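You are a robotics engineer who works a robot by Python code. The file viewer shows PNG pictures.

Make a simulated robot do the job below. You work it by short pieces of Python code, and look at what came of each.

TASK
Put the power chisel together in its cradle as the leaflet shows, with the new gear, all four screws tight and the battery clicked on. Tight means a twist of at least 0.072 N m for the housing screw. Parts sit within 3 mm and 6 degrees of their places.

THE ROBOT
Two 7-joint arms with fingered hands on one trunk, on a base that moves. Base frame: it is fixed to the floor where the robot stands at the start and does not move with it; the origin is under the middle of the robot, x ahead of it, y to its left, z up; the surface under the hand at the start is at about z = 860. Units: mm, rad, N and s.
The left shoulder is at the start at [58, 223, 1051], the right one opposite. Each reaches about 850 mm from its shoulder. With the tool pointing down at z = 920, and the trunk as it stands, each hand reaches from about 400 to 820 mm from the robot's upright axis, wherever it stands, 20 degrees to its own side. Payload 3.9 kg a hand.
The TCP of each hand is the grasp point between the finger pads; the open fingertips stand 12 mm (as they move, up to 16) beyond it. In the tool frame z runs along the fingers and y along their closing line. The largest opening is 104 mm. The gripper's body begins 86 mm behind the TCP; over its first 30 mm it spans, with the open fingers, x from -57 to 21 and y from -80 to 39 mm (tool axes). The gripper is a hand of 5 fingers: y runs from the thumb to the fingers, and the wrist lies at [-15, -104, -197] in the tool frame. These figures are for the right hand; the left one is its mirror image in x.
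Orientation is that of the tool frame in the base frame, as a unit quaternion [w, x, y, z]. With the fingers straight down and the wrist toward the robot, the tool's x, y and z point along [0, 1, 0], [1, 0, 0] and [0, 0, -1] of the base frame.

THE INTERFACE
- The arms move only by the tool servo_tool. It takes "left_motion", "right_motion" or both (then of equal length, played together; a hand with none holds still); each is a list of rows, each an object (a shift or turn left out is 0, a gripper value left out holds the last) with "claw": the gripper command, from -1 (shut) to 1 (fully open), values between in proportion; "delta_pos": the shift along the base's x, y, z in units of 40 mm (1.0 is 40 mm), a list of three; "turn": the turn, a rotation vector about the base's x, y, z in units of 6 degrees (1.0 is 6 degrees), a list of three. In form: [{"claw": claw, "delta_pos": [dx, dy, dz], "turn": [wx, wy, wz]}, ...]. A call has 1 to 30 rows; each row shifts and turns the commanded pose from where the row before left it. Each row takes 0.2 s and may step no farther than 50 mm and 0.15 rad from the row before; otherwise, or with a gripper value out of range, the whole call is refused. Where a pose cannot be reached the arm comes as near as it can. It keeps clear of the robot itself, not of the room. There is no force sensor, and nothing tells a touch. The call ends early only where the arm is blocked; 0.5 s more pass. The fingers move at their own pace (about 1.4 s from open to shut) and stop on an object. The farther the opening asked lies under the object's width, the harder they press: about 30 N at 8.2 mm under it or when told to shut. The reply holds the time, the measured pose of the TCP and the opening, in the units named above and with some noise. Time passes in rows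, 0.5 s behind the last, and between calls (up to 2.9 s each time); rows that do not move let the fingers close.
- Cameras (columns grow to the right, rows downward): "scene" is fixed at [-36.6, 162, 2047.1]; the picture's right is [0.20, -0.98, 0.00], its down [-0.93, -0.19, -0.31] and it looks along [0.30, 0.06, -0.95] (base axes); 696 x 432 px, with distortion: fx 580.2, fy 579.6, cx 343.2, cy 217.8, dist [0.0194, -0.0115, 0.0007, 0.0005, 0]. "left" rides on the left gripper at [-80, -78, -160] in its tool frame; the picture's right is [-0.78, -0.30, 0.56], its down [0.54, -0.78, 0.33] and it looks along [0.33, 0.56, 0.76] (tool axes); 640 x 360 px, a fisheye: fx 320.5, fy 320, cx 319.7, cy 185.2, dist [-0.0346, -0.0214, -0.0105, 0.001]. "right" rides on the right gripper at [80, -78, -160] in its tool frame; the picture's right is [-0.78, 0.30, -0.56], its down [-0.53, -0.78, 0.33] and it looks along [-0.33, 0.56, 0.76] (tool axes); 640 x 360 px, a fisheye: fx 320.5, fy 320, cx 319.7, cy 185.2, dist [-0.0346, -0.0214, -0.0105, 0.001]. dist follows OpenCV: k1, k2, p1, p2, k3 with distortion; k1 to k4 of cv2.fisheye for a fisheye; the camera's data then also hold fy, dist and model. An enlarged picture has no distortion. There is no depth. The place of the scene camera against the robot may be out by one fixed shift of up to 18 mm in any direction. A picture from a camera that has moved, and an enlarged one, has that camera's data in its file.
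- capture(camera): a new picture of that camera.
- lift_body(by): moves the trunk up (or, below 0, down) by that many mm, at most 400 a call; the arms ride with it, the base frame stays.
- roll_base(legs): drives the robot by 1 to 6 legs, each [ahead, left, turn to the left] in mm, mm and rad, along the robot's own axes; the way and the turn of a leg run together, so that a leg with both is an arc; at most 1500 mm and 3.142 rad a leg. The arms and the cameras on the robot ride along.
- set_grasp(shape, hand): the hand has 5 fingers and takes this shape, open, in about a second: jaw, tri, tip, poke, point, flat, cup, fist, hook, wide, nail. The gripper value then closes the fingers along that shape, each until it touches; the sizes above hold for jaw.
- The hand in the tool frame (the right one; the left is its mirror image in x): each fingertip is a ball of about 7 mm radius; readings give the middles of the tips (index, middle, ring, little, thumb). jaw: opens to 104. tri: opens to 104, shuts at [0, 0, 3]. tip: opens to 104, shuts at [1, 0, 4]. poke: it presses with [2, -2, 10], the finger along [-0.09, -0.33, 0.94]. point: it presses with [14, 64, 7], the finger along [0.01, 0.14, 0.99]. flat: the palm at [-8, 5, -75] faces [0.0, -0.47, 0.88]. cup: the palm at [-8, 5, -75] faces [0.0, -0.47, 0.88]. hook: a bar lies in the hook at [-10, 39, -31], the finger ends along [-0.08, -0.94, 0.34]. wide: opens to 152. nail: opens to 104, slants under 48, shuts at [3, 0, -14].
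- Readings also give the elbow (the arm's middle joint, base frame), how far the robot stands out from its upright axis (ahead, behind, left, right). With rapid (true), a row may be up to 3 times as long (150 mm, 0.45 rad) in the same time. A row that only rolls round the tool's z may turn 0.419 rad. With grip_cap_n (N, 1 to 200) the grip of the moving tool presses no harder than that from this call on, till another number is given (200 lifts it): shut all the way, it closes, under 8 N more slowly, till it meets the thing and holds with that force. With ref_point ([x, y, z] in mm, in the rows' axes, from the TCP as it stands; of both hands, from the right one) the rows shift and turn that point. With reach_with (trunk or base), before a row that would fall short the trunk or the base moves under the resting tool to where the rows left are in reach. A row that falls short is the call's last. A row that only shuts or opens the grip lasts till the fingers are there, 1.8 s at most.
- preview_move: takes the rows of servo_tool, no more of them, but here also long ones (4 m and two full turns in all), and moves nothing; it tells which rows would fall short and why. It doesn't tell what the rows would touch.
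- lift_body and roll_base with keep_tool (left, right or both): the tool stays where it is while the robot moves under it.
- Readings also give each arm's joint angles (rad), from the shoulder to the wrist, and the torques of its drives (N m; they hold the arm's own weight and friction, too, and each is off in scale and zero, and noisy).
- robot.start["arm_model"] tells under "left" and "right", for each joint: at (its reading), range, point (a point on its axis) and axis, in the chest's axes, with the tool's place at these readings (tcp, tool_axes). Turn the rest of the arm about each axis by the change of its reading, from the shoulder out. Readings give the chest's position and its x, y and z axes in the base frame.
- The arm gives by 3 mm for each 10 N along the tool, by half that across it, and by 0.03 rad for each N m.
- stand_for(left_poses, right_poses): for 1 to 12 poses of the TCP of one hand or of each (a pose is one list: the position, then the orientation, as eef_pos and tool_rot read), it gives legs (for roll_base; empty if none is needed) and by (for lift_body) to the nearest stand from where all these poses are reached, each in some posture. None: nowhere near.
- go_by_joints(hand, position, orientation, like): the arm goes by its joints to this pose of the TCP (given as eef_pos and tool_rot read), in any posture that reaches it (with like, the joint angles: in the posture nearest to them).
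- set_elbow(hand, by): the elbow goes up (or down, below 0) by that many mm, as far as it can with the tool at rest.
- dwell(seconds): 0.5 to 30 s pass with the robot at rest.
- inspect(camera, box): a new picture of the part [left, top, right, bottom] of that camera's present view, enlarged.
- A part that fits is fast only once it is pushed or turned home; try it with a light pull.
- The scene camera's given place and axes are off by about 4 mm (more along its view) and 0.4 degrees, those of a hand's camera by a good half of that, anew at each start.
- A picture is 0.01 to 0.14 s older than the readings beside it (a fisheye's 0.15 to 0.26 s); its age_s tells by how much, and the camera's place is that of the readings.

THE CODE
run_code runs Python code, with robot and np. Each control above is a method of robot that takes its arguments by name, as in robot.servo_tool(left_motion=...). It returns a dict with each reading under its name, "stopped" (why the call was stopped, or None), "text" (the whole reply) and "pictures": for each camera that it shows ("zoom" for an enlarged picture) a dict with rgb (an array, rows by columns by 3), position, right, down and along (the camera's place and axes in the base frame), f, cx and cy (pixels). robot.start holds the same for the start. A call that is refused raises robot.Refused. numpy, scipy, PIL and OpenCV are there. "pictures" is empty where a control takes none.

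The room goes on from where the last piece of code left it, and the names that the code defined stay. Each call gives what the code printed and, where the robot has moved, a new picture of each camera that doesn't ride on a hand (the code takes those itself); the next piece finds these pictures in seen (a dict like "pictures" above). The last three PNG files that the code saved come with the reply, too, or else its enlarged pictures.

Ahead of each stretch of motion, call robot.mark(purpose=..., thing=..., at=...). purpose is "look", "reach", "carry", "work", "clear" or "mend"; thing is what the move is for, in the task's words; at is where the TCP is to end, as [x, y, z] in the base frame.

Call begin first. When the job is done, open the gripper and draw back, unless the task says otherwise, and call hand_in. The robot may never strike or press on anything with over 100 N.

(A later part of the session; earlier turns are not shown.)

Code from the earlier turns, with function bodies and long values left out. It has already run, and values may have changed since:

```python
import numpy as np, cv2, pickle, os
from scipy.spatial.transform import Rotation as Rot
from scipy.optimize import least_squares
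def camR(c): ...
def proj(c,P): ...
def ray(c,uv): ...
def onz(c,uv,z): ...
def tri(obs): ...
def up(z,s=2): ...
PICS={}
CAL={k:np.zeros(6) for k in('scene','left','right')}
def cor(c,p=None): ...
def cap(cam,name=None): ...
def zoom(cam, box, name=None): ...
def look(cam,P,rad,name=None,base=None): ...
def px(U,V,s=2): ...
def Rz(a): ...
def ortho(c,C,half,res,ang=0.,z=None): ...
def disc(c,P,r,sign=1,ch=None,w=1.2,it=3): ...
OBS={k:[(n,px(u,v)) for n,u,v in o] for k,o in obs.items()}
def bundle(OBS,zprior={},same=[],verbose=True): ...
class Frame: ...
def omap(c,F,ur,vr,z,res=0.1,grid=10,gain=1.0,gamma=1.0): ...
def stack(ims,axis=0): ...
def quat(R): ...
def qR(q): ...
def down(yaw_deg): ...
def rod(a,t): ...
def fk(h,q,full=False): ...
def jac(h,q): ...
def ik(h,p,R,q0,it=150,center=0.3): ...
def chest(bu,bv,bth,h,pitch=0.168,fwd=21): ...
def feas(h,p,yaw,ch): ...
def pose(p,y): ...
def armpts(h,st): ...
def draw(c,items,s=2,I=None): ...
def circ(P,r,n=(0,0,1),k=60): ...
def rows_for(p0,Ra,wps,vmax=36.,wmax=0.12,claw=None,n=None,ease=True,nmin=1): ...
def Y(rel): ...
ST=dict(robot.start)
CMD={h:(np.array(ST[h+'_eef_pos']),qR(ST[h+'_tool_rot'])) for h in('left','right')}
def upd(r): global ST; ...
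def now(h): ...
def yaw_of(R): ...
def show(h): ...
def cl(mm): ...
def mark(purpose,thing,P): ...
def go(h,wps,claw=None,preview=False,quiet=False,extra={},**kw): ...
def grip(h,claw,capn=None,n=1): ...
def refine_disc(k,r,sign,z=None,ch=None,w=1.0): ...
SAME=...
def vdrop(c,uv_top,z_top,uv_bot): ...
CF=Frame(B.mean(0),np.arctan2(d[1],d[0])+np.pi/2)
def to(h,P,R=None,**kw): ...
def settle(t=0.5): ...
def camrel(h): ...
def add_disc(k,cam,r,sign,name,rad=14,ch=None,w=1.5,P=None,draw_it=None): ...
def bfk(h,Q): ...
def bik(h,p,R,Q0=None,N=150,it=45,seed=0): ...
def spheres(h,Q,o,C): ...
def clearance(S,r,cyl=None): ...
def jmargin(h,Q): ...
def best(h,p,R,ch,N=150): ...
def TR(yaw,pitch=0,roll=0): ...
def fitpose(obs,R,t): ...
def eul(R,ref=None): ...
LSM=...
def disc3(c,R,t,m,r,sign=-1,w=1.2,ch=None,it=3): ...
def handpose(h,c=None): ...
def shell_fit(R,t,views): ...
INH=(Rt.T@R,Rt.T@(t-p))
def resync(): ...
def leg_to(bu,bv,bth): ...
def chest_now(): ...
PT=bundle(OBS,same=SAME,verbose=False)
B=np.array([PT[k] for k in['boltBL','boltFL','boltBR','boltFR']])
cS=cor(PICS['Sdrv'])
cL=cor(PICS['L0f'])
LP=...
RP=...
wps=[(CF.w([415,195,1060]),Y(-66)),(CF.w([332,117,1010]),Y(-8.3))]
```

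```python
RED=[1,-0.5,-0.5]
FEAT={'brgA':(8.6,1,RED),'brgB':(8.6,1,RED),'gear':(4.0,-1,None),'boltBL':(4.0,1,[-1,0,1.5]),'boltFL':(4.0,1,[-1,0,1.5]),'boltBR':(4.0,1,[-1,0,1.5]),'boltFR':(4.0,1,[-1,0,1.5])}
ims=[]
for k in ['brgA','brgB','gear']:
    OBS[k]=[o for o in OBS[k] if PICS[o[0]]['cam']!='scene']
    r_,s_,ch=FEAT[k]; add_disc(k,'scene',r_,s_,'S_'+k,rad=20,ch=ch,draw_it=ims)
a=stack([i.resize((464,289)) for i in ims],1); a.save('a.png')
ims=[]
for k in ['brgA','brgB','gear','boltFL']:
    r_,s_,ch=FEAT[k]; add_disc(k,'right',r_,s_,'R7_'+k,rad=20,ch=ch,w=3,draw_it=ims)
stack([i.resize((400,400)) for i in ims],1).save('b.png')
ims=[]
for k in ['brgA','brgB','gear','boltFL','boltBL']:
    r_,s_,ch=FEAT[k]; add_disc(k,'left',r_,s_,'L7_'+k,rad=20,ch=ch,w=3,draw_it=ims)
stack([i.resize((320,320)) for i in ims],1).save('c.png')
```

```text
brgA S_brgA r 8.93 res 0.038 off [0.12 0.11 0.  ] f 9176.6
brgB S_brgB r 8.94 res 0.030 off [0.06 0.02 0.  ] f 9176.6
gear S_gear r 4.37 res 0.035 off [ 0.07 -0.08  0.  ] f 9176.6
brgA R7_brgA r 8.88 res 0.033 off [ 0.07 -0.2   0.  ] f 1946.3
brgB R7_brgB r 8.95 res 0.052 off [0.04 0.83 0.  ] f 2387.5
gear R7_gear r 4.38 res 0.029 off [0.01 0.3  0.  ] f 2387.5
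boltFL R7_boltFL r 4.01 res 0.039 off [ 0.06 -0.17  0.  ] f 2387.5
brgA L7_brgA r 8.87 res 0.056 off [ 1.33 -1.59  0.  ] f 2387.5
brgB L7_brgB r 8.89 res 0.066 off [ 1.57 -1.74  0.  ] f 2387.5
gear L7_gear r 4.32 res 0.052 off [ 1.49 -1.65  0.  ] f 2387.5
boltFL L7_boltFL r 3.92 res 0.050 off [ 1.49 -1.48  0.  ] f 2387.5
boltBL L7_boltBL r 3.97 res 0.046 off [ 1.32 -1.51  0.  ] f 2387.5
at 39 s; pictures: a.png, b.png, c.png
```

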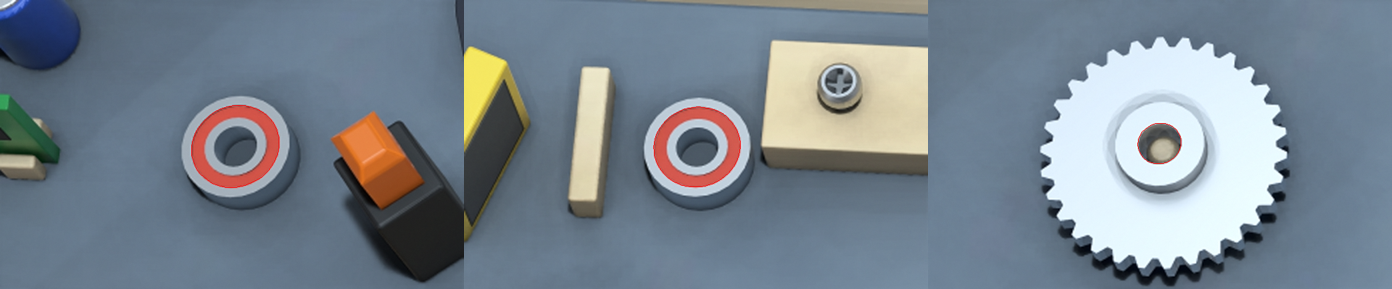

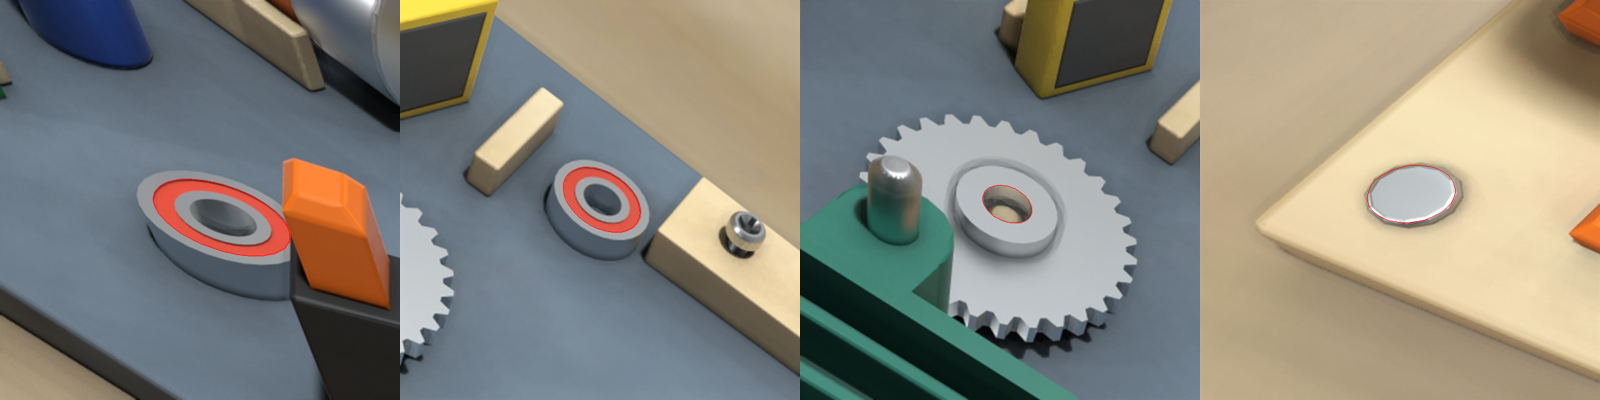

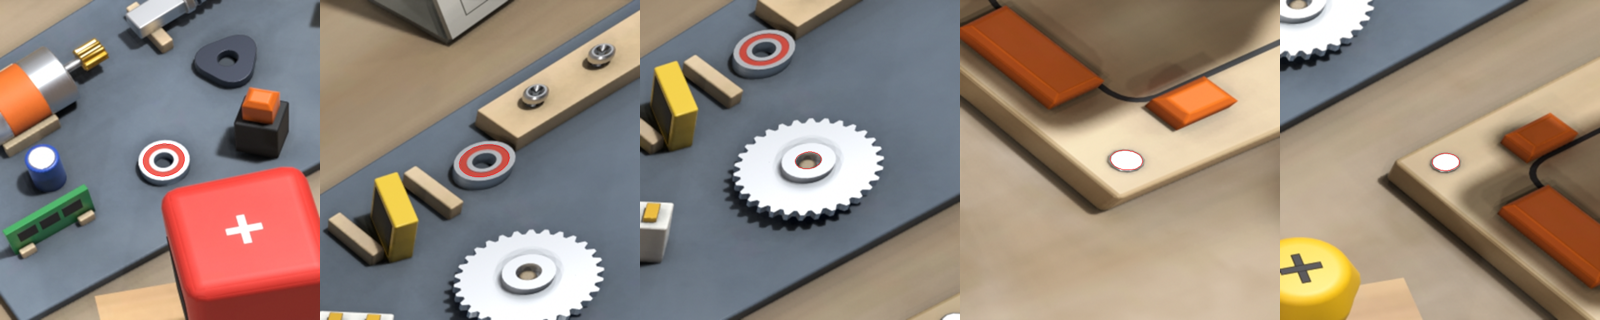

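```python
up(look('right',[PT['scr1'],PT['scr4']],15,'R7s')).save('a.png')
up(look('right',[PT['term1'],CF.w([-170,195,880]),CF.w([-260,205,880])],25,'R7t')).save('b.png')
up(look('right',[CF.w([-400,130,880]),CF.w([-300,120,880]),CF.w([-380,200,890]),CF.w([-280,160,880])],20,'R7u')).save('c.png')
```

```text
at 39 s; pictures: a.png, b.png, c.png
```

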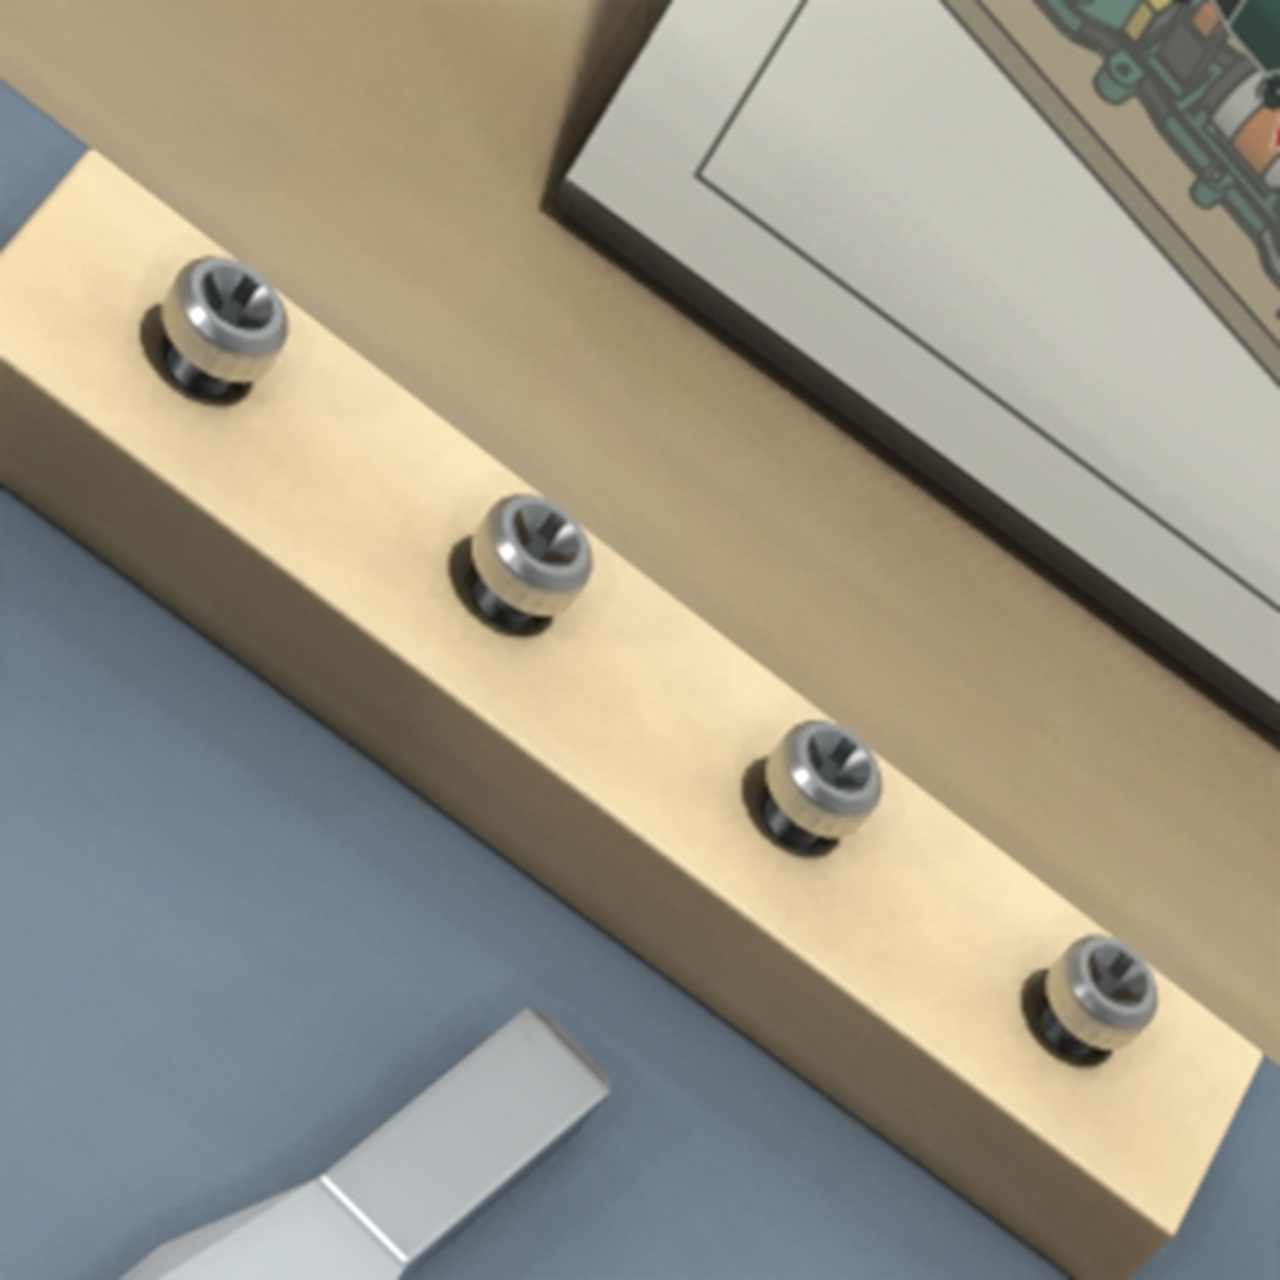

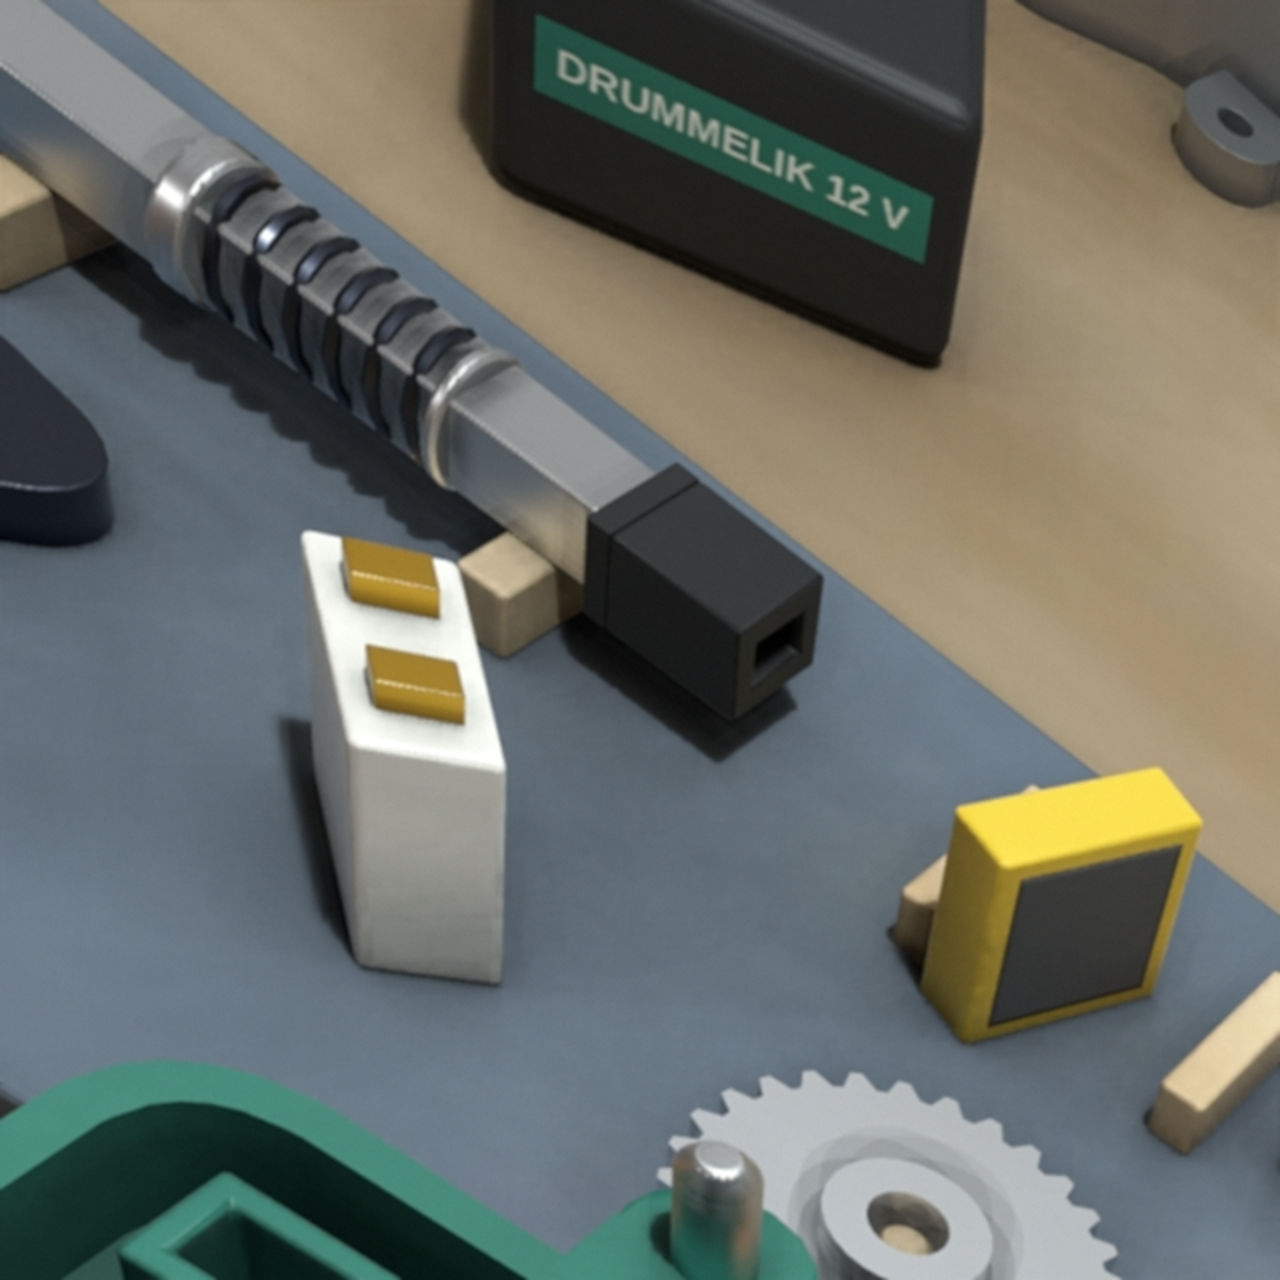

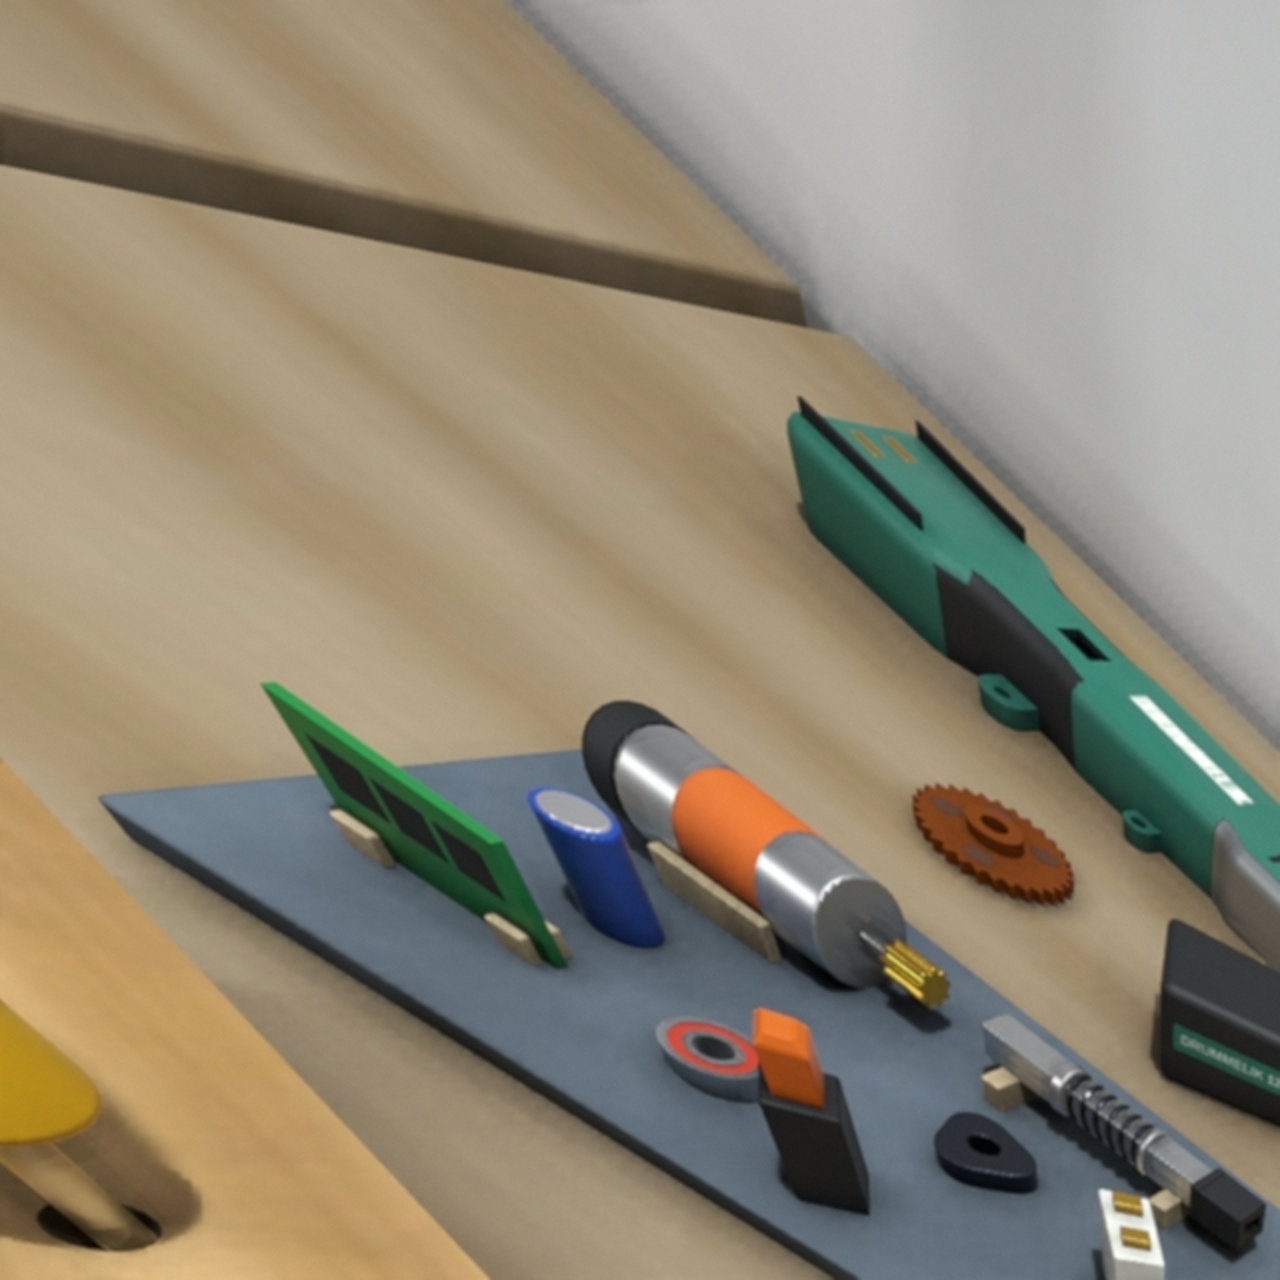

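```python
lib13=r'''
NUIS={}
def pid(c): return (c['cam'],)+tuple(np.round(c['position'],1))+tuple(np.round(c['along'],4))
def cor(c,p=None,nu=None):
    if p is None: p=CAL[c['cam']]
    R=camR(c); R2=R@Rot.from_rotvec(p[:3]).as_matrix(); pos=c['position']+R@p[3:6]
    if nu is None: nu=NUIS.get(pid(c))
    if nu is not None: R2=Rot.from_rotvec(nu[:3]).as_matrix()@R2; pos=pos+nu[3:]
    d=dict(c); d['position']=pos; d['right'],d['down'],d['along']=R2[:,0],R2[:,1],R2[:,2]
    return d
def bundle(OBS,same=[],st=0.6,sr=0.0012,verbose=False,extra=None):
    from scipy.sparse import lil_matrix
    names=[k for k in OBS if len(OBS[k])>=2]; P0=np.array([tri([(cor(PICS[n]),uv) for n,uv in OBS[k]])[0] for k in names])
    cams=['scene','left','right']; ids=sorted({pid(PICS[n]) for k in names for n,uv in OBS[k] if PICS[n]['cam']!='scene'})
    sig={'scene':np.r_[[.006]*3,12,12,12],'left':np.r_[[.003]*3,1.5,1.5,2],'right':np.r_[[.003]*3,1.5,1.5,2]}; sn=np.r_[[sr]*3,[st]*3]
    n0=18+6*len(ids); byp={}
    for i,k in enumerate(names):
        for n,uv in OBS[k]: byp.setdefault(n,[]).append((i,uv))
    def f(x):
        cal={c:x[6*i:6*i+6] for i,c in enumerate(cams)}; nu={d:x[18+6*i:24+6*i] for i,d in enumerate(ids)}; P=x[n0:].reshape(-1,3)
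        r=[cal[c]/sig[c] for c in cams]+[nu[d]/sn for d in ids]
        for n,l in byp.items():
            c=cor(PICS[n],cal[PICS[n]['cam']],nu.get(pid(PICS[n]),np.zeros(6)))
            e=(proj(c,P[[i for i,uv in l]])-np.array([uv for i,uv in l])).ravel()/0.6
            r.append(e/(1+e*e/4)**0.25)
        for g in same:
            z=np.array([P[names.index(k),2] for k in g]); r.append((z-z.mean())/0.05)
        if extra: r.append(extra(dict(zip(names,P)),cal))
        return np.concatenate(r)
    x0=np.r_[np.concatenate([CAL[c] for c in cams]),np.concatenate([NUIS.get(d,np.zeros(6)) for d in ids]),P0.ravel()]
    s=least_squares(f,x0,x_scale='jac',method='lm')
    sd=np.sqrt(np.diag(np.linalg.inv(s.jac.T@s.jac)))
    for i,c in enumerate(cams): CAL[c]=s.x[6*i:6*i+6]; print(c,np.degrees(CAL[c][:3]),CAL[c][3:],'sd',np.degrees(sd[6*i:6*i+3]),sd[6*i+3:6*i+6])
    for i,d in enumerate(ids):
        NUIS[d]=s.x[18+6*i:24+6*i]; print(d[0],CF.l(d[1:4]).round(0),np.degrees(CF.R.T@NUIS[d][:3]),CF.R.T@NUIS[d][3:])
    out=dict(zip(names,s.x[n0:].reshape(-1,3))); print('cost',s.cost,len(s.fun)-len(s.x))
    if verbose:
        for k in names: print(k,CF.l(out[k]),[float(np.round(np.linalg.norm(proj(cor(PICS[n]),out[k])-uv),1)) for n,uv in OBS[k]])
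    return out
'''
open('lib.py','a').write(lib13); exec(lib13)
for k,uv in zip(['scr1','scr2','scr3','scr4'],[(231,295),(538,533),(830,758),(1109,973)]): OBS[k].append(('R7s',px(*uv)))
OBS['blkTL'].append(('R7s',px(91,149))); OBS['blkTR'].append(('R7s',px(1265,1053)))
OBS['term1'].append(('R7t',px(390,563))); OBS['term2'].append(('R7t',px(415,669))); OBS['cam'].append(('R7u',px(984,1143)))
OBS['drvR']=[('Sdrv',px(311,199)),('L0f',px(264,1067))]
zl=look('left',[CF.w([-369,18,1085]),PT['drvY']],15,'L7d'); up(zl).save('a.png')
PT=bundle(OBS,same=SAME,verbose=True)
```

```text
scene [-0.32 -0.13  0.23] [-8.52 -1.85 -4.88] sd [0.11 0.09 0.08] [2.12 2.29 1.73]
left [ 0.04  0.08 -0.03] [ 0.73  1.89 -2.21] sd [0.1  0.09 0.08] [1.16 1.08 1.29]
right [ 0.08 -0.13  0.07] [1.8  0.36 2.01] sd [0.08 0.08 0.08] [1.01 0.8  1.15]
left [-453. -121. 1541.] [0.02 0.02 0.02] [-0.08  0.11 -0.01]
left [-147.   64. 1350.] [-0.02 -0.03 -0.03] [ 0.   -0.49 -0.01]
right [ -66.  -78. 1170.] [-0.02  0.01 -0.03] [-0.02  0.54 -0.39]
right [ 165.  111. 1248.] [ 0.03 -0.01  0.08] [ 0.36 -0.21  0.69]
right [ 399.  431. 1110.] [ 0.   -0.   -0.05] [-0.13 -0.31 -0.2 ]
right [ 405.  431. 1037.] [0.01 0.   0.  ] [-0.11  0.36 -0.11]
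cost 48.679483500235555 127
scr1 [-97.28 211.69 889.1 ] [1.3, 0.4, 2.1, 0.8]
scr2 [-69.26 211.76 889.09] [0.8, 0.3, 1.7, 0.5]
scr3 [-41.29 211.87 889.09] [1.1, 0.1, 1.3, 0.4]
scr4 [-13.17 212.   889.09] [0.8, 0.8, 1.1, 0.5]
brgB [-126.64  200.32  877.33] [0.2, 0.9, 0.8, 1.0, 0.1]
gear [-156.78  136.26  887.91] [0.3, 1.0, 0.5, 0.3]
blkTL [-112.74  223.28  881.15] [0.4, 0.9, 0.1]
blkTR [  3.27 224.15 881.16] [0.9, 0.6, 0.6, 0.6]
matTR [ 22.77 237.47 867.33] [0.9, 0.5, 0.8]
bit1 [-68.22 119.17 871.79] [0.4, 0.3]
bit2 [-53.02 115.67 871.78] [0.5, 0.3]
brgA [-336.72  131.49  877.34] [0.2, 0.3, 0.4, 0.3]
cam [-283.47  161.78  878.83] [0.4, 0.5, 0.5]
term1 [-229.26  154.51  907.65] [0.5, 0.4, 0.2]
term2 [-219.61  144.37  907.66] [0.5, 0.2, 0.3]
boltBL [-166.64   46.07  879.17] [0.3, 0.4, 0.1, 0.1]
boltFL [-166.58  -48.25  879.17] [0.4, 0.3, 0.3, 0.1]
boltBR [167.26  46.48 879.17] [0.7, 0.5, 0.2]
boltFR [167.32 -47.84 879.17] [0.5, 0.2]
matBR [ 23.48  98.18 867.33] [0.9, 0.6, 0.6]
g1a [ 94.03 116.05 886.53] [0.6, 0.4, 1.6]
g1b [107.4  104.72 886.53] [0.3, 1.4, 0.6]
drvY [-291.3    -8.51 1056.  ] [0.1, 0.1]
lsHn [449.56 396.24 874.72] [0.0, 0.1, 0.3, 0.0]
lsHf [513.68 396.35 874.72] [0.1, 0.1, 0.2, 0.2, 0.0]
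lsPf [519.89 453.45 883.83] [0.2, 0.7]
lsPn [448.64 332.98 883.84] [0.3, 0.2, 0.3]
lsRing [471.76 441.72 870.82] [0.1, 0.4]
lsFn [454.25 198.47 874.73] [0.0, 0.1]
drvR [-368.78   16.81 1086.3 ] [0.3, 0.3]
at 39 s; pictures: a.png
```

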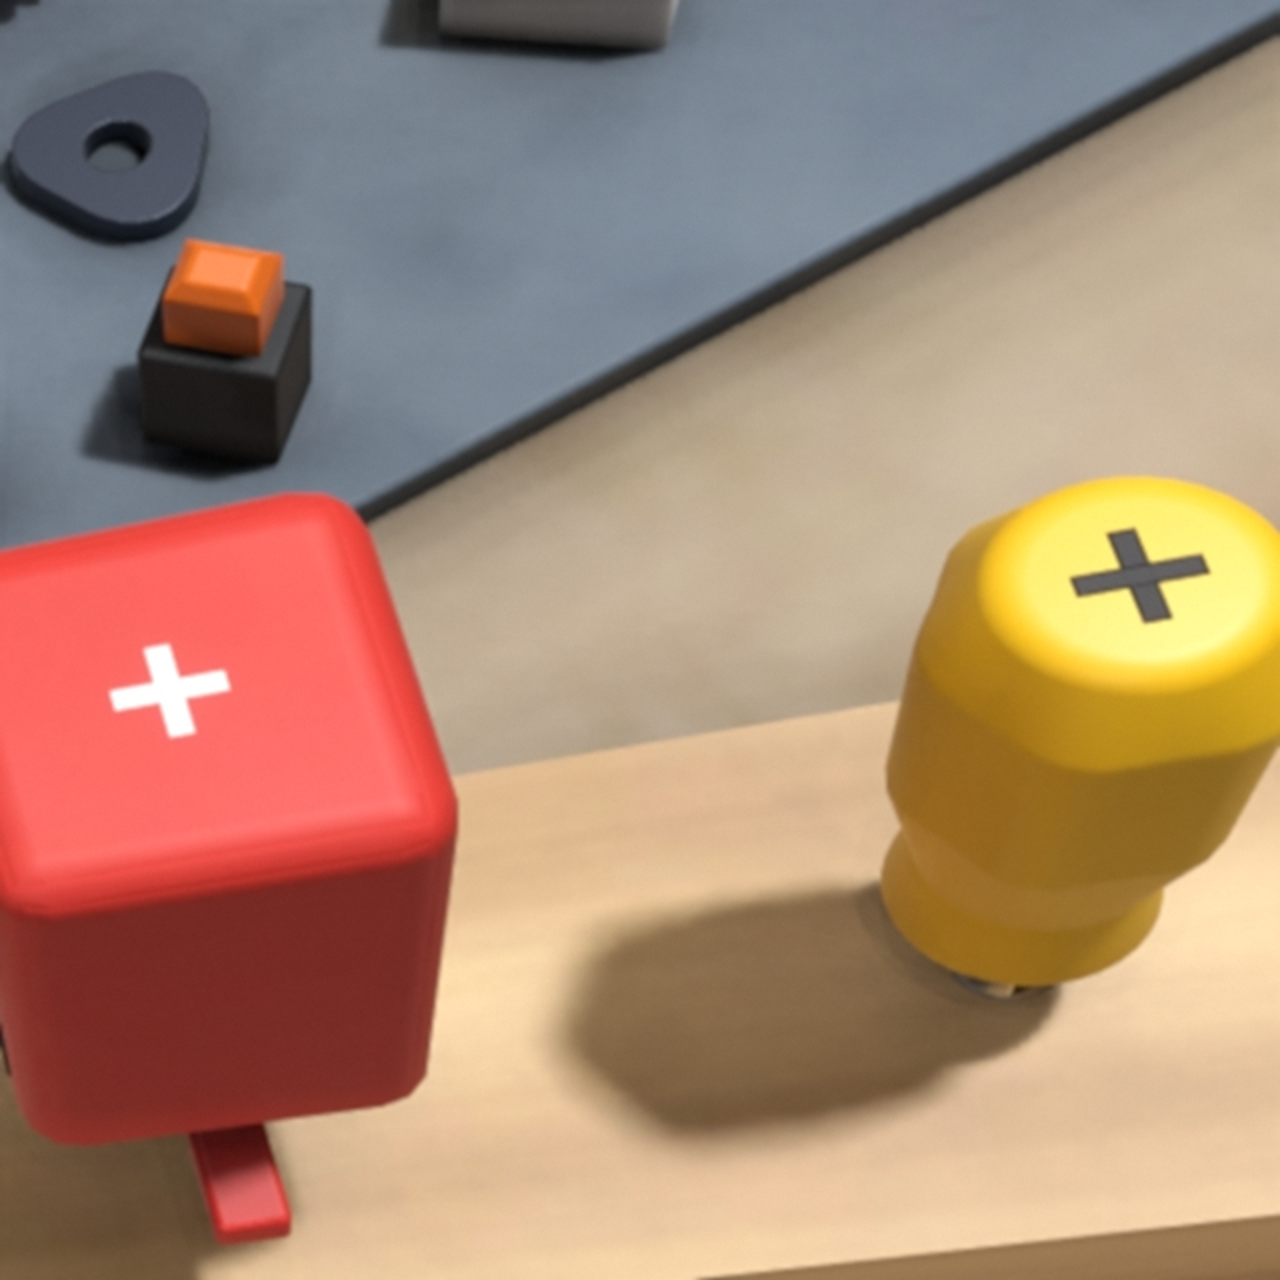

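```python
OBS['drvR'].append(('L7d',px(170,691))); OBS['drvY'].append(('L7d',px(1140,576)))
PT=bundle(OBS,same=SAME)
B=np.array([PT[k] for k in['boltBL','boltFL','boltBR','boltFR']]); d=(B[2]+B[3]-B[0]-B[1])
CF=Frame(B.mean(0),np.arctan2(d[1],d[0])+np.pi/2); print(CF.o,np.degrees(CF.ang),B[:,2])
ZB=B[:,2].mean()-1.0
a=omap(cor(PICS['Sc']),CF,(-180,-110),(-55,55),ZB,res=0.1,grid=5); b=omap(cor(PICS['Sd']),CF,(50,180),(-55,55),ZB,res=0.1,grid=5)
a.save('a.png'); b.save('b.png')
up(look('right',[CF.w([-145,-35,882]),CF.w([-165,0,882])],18,'R7c')).save('c.png')
```

```text
scene [-0.34 -0.16  0.22] [-7.83 -2.25 -4.84] sd [0.1  0.07 0.08] [1.84 2.   1.72]
left [ 0.04  0.08 -0.04] [ 0.82  1.9  -2.3 ] sd [0.09 0.09 0.08] [1.15 1.08 1.29]
right [ 0.09 -0.14  0.06] [1.93 0.48 2.06] sd [0.08 0.07 0.08] [0.99 0.77 1.14]
left [-453. -121. 1541.] [0.01 0.01 0.02] [-0.18  0.18 -0.03]
left [-147.   64. 1350.] [-0.01 -0.03 -0.02] [ 0.1  -0.59  0.01]
right [ -66.  -78. 1170.] [-0.02  0.01 -0.03] [-0.    0.54 -0.35]
right [ 165.  111. 1248.] [ 0.03 -0.    0.08] [ 0.38 -0.18  0.66]
right [ 399.  431. 1110.] [ 0.   -0.   -0.04] [-0.15 -0.31 -0.21]
right [ 405.  431. 1037.] [0.01 0.01 0.  ] [-0.13  0.36 -0.1 ]
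cost 49.2157894381709 131
[221.93 275.96   0.  ] 8.196677905614692 [879.2  879.2  879.2  879.21]
at 39 s; pictures: a.png, b.png, c.png
```

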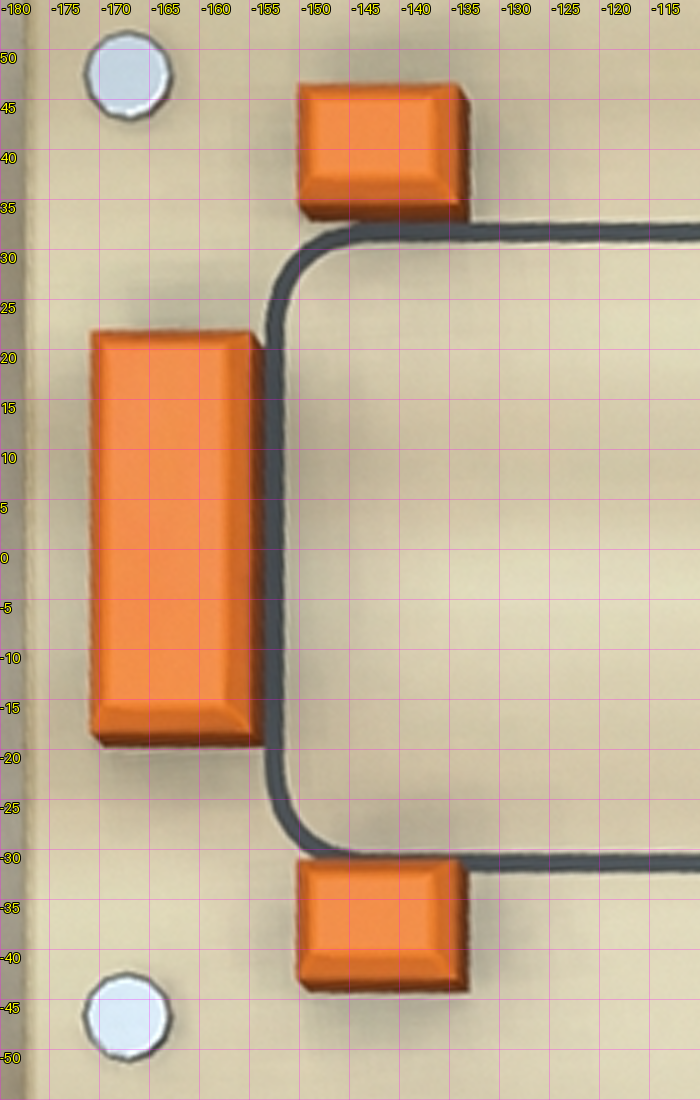

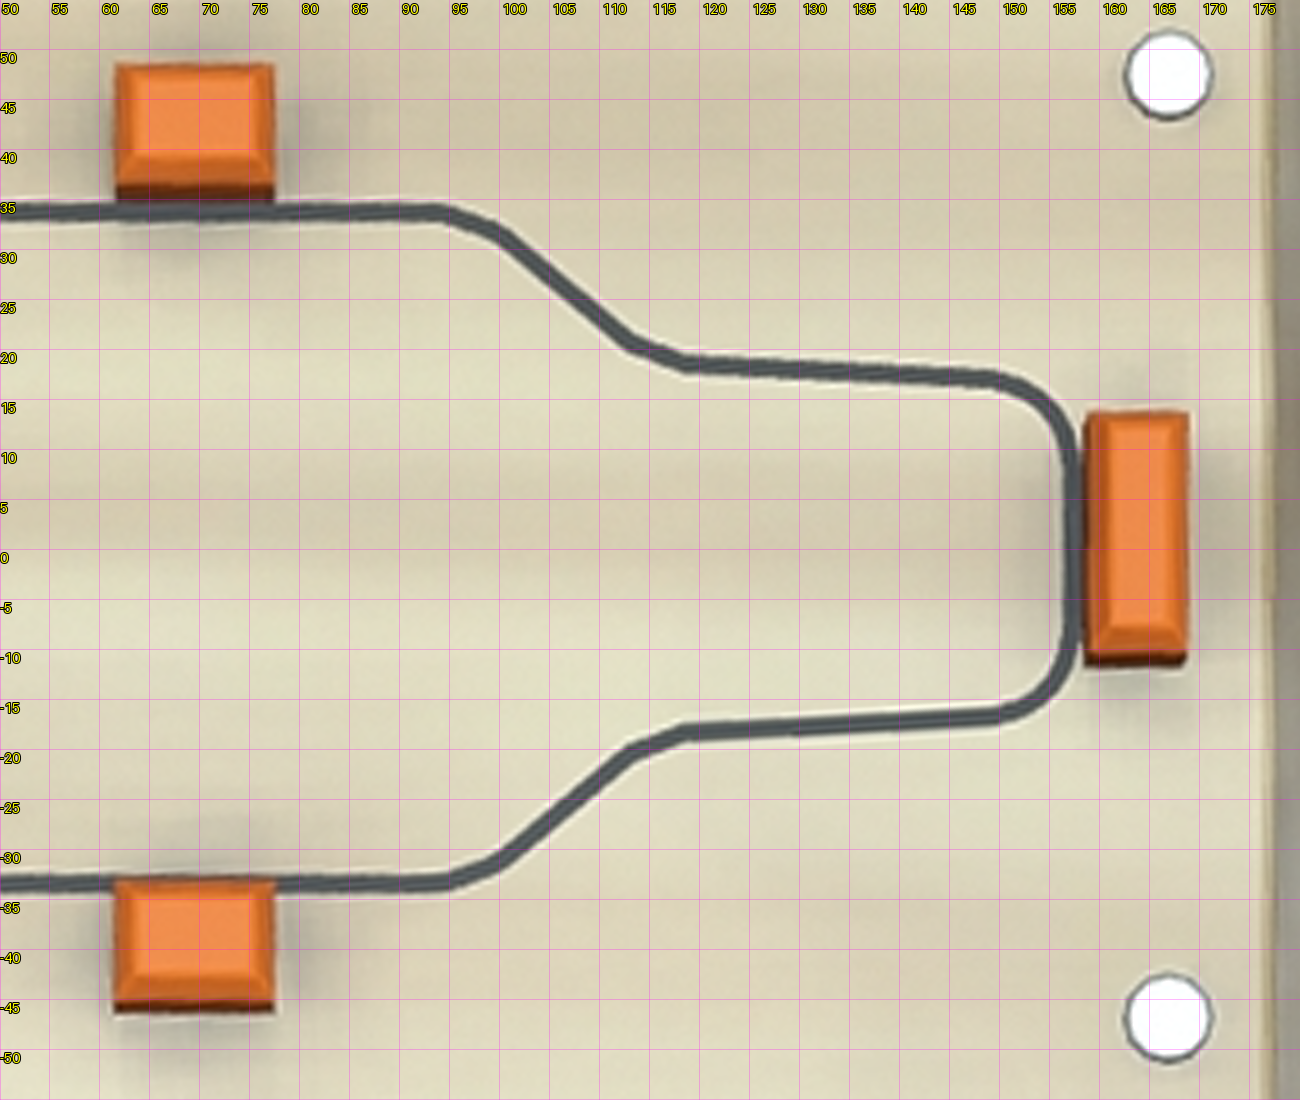

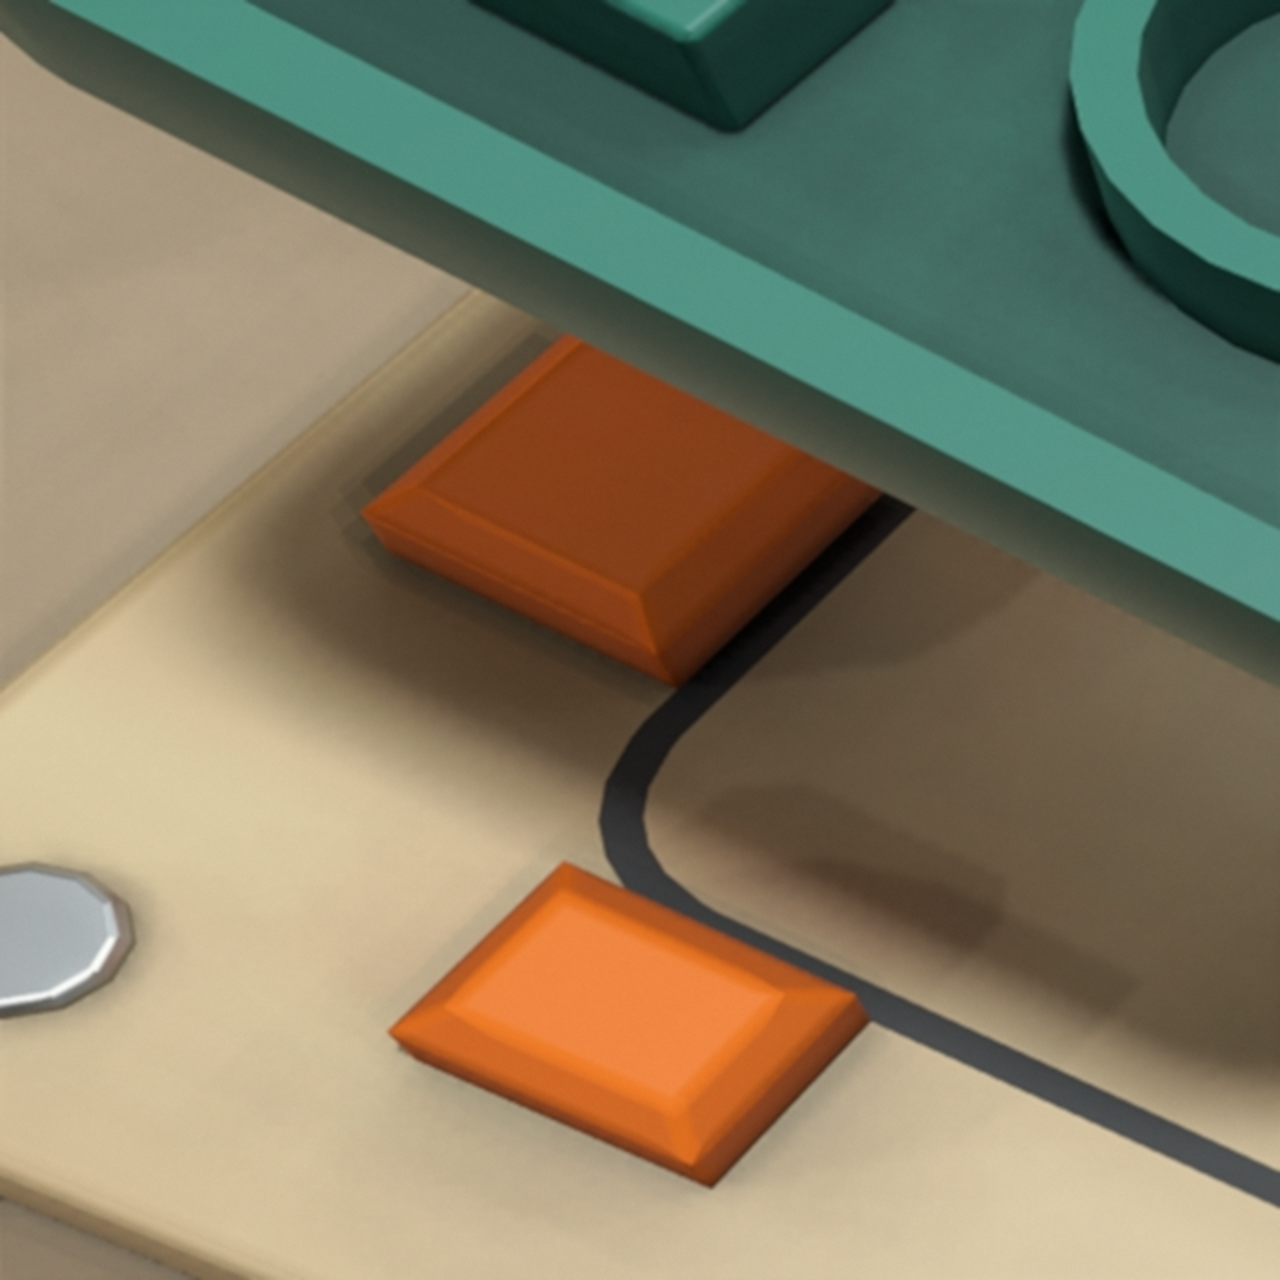

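```python
lib14=r'''
def hand_for(h,Rn,tn,Rd,td):
    """the commanded pose that takes a held thing from (Rn,tn) to (Rd,td)"""
    pc,Rc=CMD[h]; dR=Rd@Rn.T; p,_=handpose(h)
    return pc+(dR@(p-tn)+td-p), dR@Rc
'''
open('lib.py','a').write(lib14); exec(lib14)
m=(PT['lsHn']+PT['lsHf'])/2; dv=PT['lsHf']-PT['lsHn']; SF=Frame(m,np.arctan2(dv[1],dv[0]))
for k in PT:
    if k.startswith('ls'): print(k,SF.l(PT[k])-[0,0,m[2]-14])
p,Rt=handpose('right'); R=Rt@INH[0]; t=p+Rt@INH[1]
for i in range(2): R,t,o=shell_fit(R,t,[('right',['Hn','Hf','Fn','Ring']),('scene',['Ring','Ff'])])
print(eul(R),CF.l(t)); INH=(Rt.T@R,Rt.T@(t-p))
ZB=878.6
Pd,Rd=hand_for('right',R,t,CF.R,CF.w([-65.85,0,ZB+17]))
print(CF.l(Pd),eul(Rd,Y(0)))
go('right',[(Pd,Rd)],preview=True,vmax=25)
```

```text
lsHn [  0.   -32.04  14.  ]
lsHf [-0.   32.04 14.  ]
lsPf [-57.06  38.35  23.12]
lsPn [ 63.21 -33.08  23.13]
lsRing [-45.42  -9.76  10.08]
lsFn [197.67 -27.71  14.  ]
right Hn 2.69 0.016; right Hf 2.63 0.027; right Fn 2.68 0.028; right Ring 8.45 0.022; scene Ring 8.42 0.028; scene Ff 2.70 0.029; res 9.105044179801041
right Hn 2.69 0.015; right Hf 2.69 0.023; right Fn 2.67 0.027; right Ring 8.51 0.021; scene Ring 8.44 0.028; scene Ff 2.72 0.026; res 10.225729497129464
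[-0.67 -2.86 -0.89] [-67.4   -0.75 993.06]
[ 15.44   2.63 907.94] [-0.66  2.93 -0.86]
6 rows: every row is in reach
right fingertips at the last pose, as now bent (base frame): [[254.0, 275.0, 905.0], [256.0, 257.0, 905.0], [227.0, 233.0, 973.0], [227.0, 220.0, 976.0], [193.0, 257.0, 905.0]]
at 39 s; pictures: scene, 226_zoom.png, 228_zoom.png, 229_zoom.png
```

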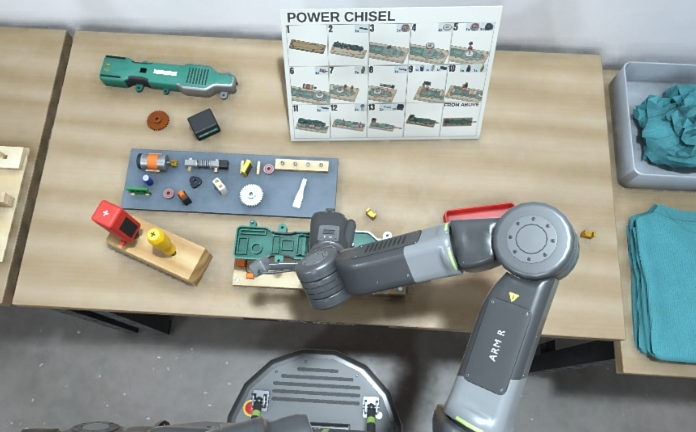

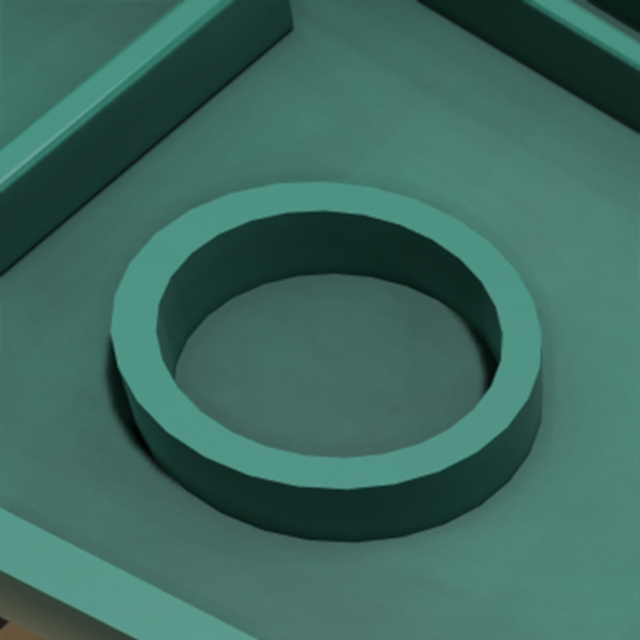

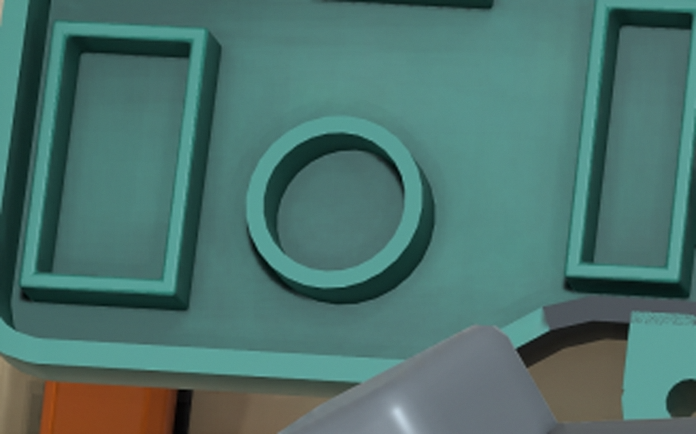

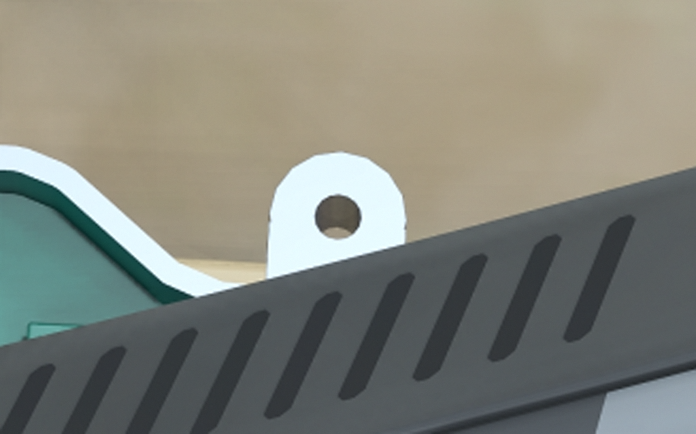

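```python
LSM.update({'Hn':(0,-32.05,14),'Hf':(0,32.05,14),'Fn':(197.65,-27.65,14),'Ff':(197.65,27.65,14)})
R,t,o=shell_fit(R,t,[('right',['Hn','Hf','Fn','Ring']),('scene',['Ring','Ff','Hf'])])
for z,m,uv in o:
    P=R@np.array(m)+t; print(z['cam'],m,(proj(z,P)-uv)*np.linalg.norm(P-z['position'])/z['f'])
for i,j in[(3,4),(1,6)]:
    if j<len(o):
        P,e=tri([(o[i][0],o[i][2]),(o[j][0],o[j][2])]); print(R.T@(P-t),e)
R1_,t1_,res=fitpose([a for a in o if a[0]['cam']=='right'],R,t); print(eul(R1_),CF.l(t1_),res)
up(look('scene',R@np.array([-40,0,14])+t,55,'S7a')).save('a.png')
```

```text
right Hn 2.69 0.016; right Hf 2.69 0.023; right Fn 2.66 0.027; right Ring 8.51 0.021; scene Ring 8.45 0.035; scene Ff 2.72 0.028; scene Hf 2.69 0.042; res 11.40115304683161
right (0, -32.05, 14) [-0.01 -0.8 ]
right (0, 32.05, 14) [-0.04 -0.28]
right (197.65, -27.65, 14) [-0.03  0.04]
right (-45.4, -9.9, 10.2) [-0.02  0.01]
scene (-45.4, -9.9, 10.2) [0.7  0.92]
scene (197.65, 27.65, 14) [ 0.58 -0.05]
scene (0, 32.05, 14) [0.55 0.59]
[-47.67  -7.33   3.83] [0.01 0.01]
[-0.38 32.84 12.77] [0.48 0.48]
[-0.55 -2.9  -0.08] [-67.19  -0.89 993.04] [[ 0.86 -1.88]
 [ 0.19 -0.5 ]
 [-0.2   0.4 ]
 [-0.91  8.7 ]]
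at 39 s; pictures: a.png
```

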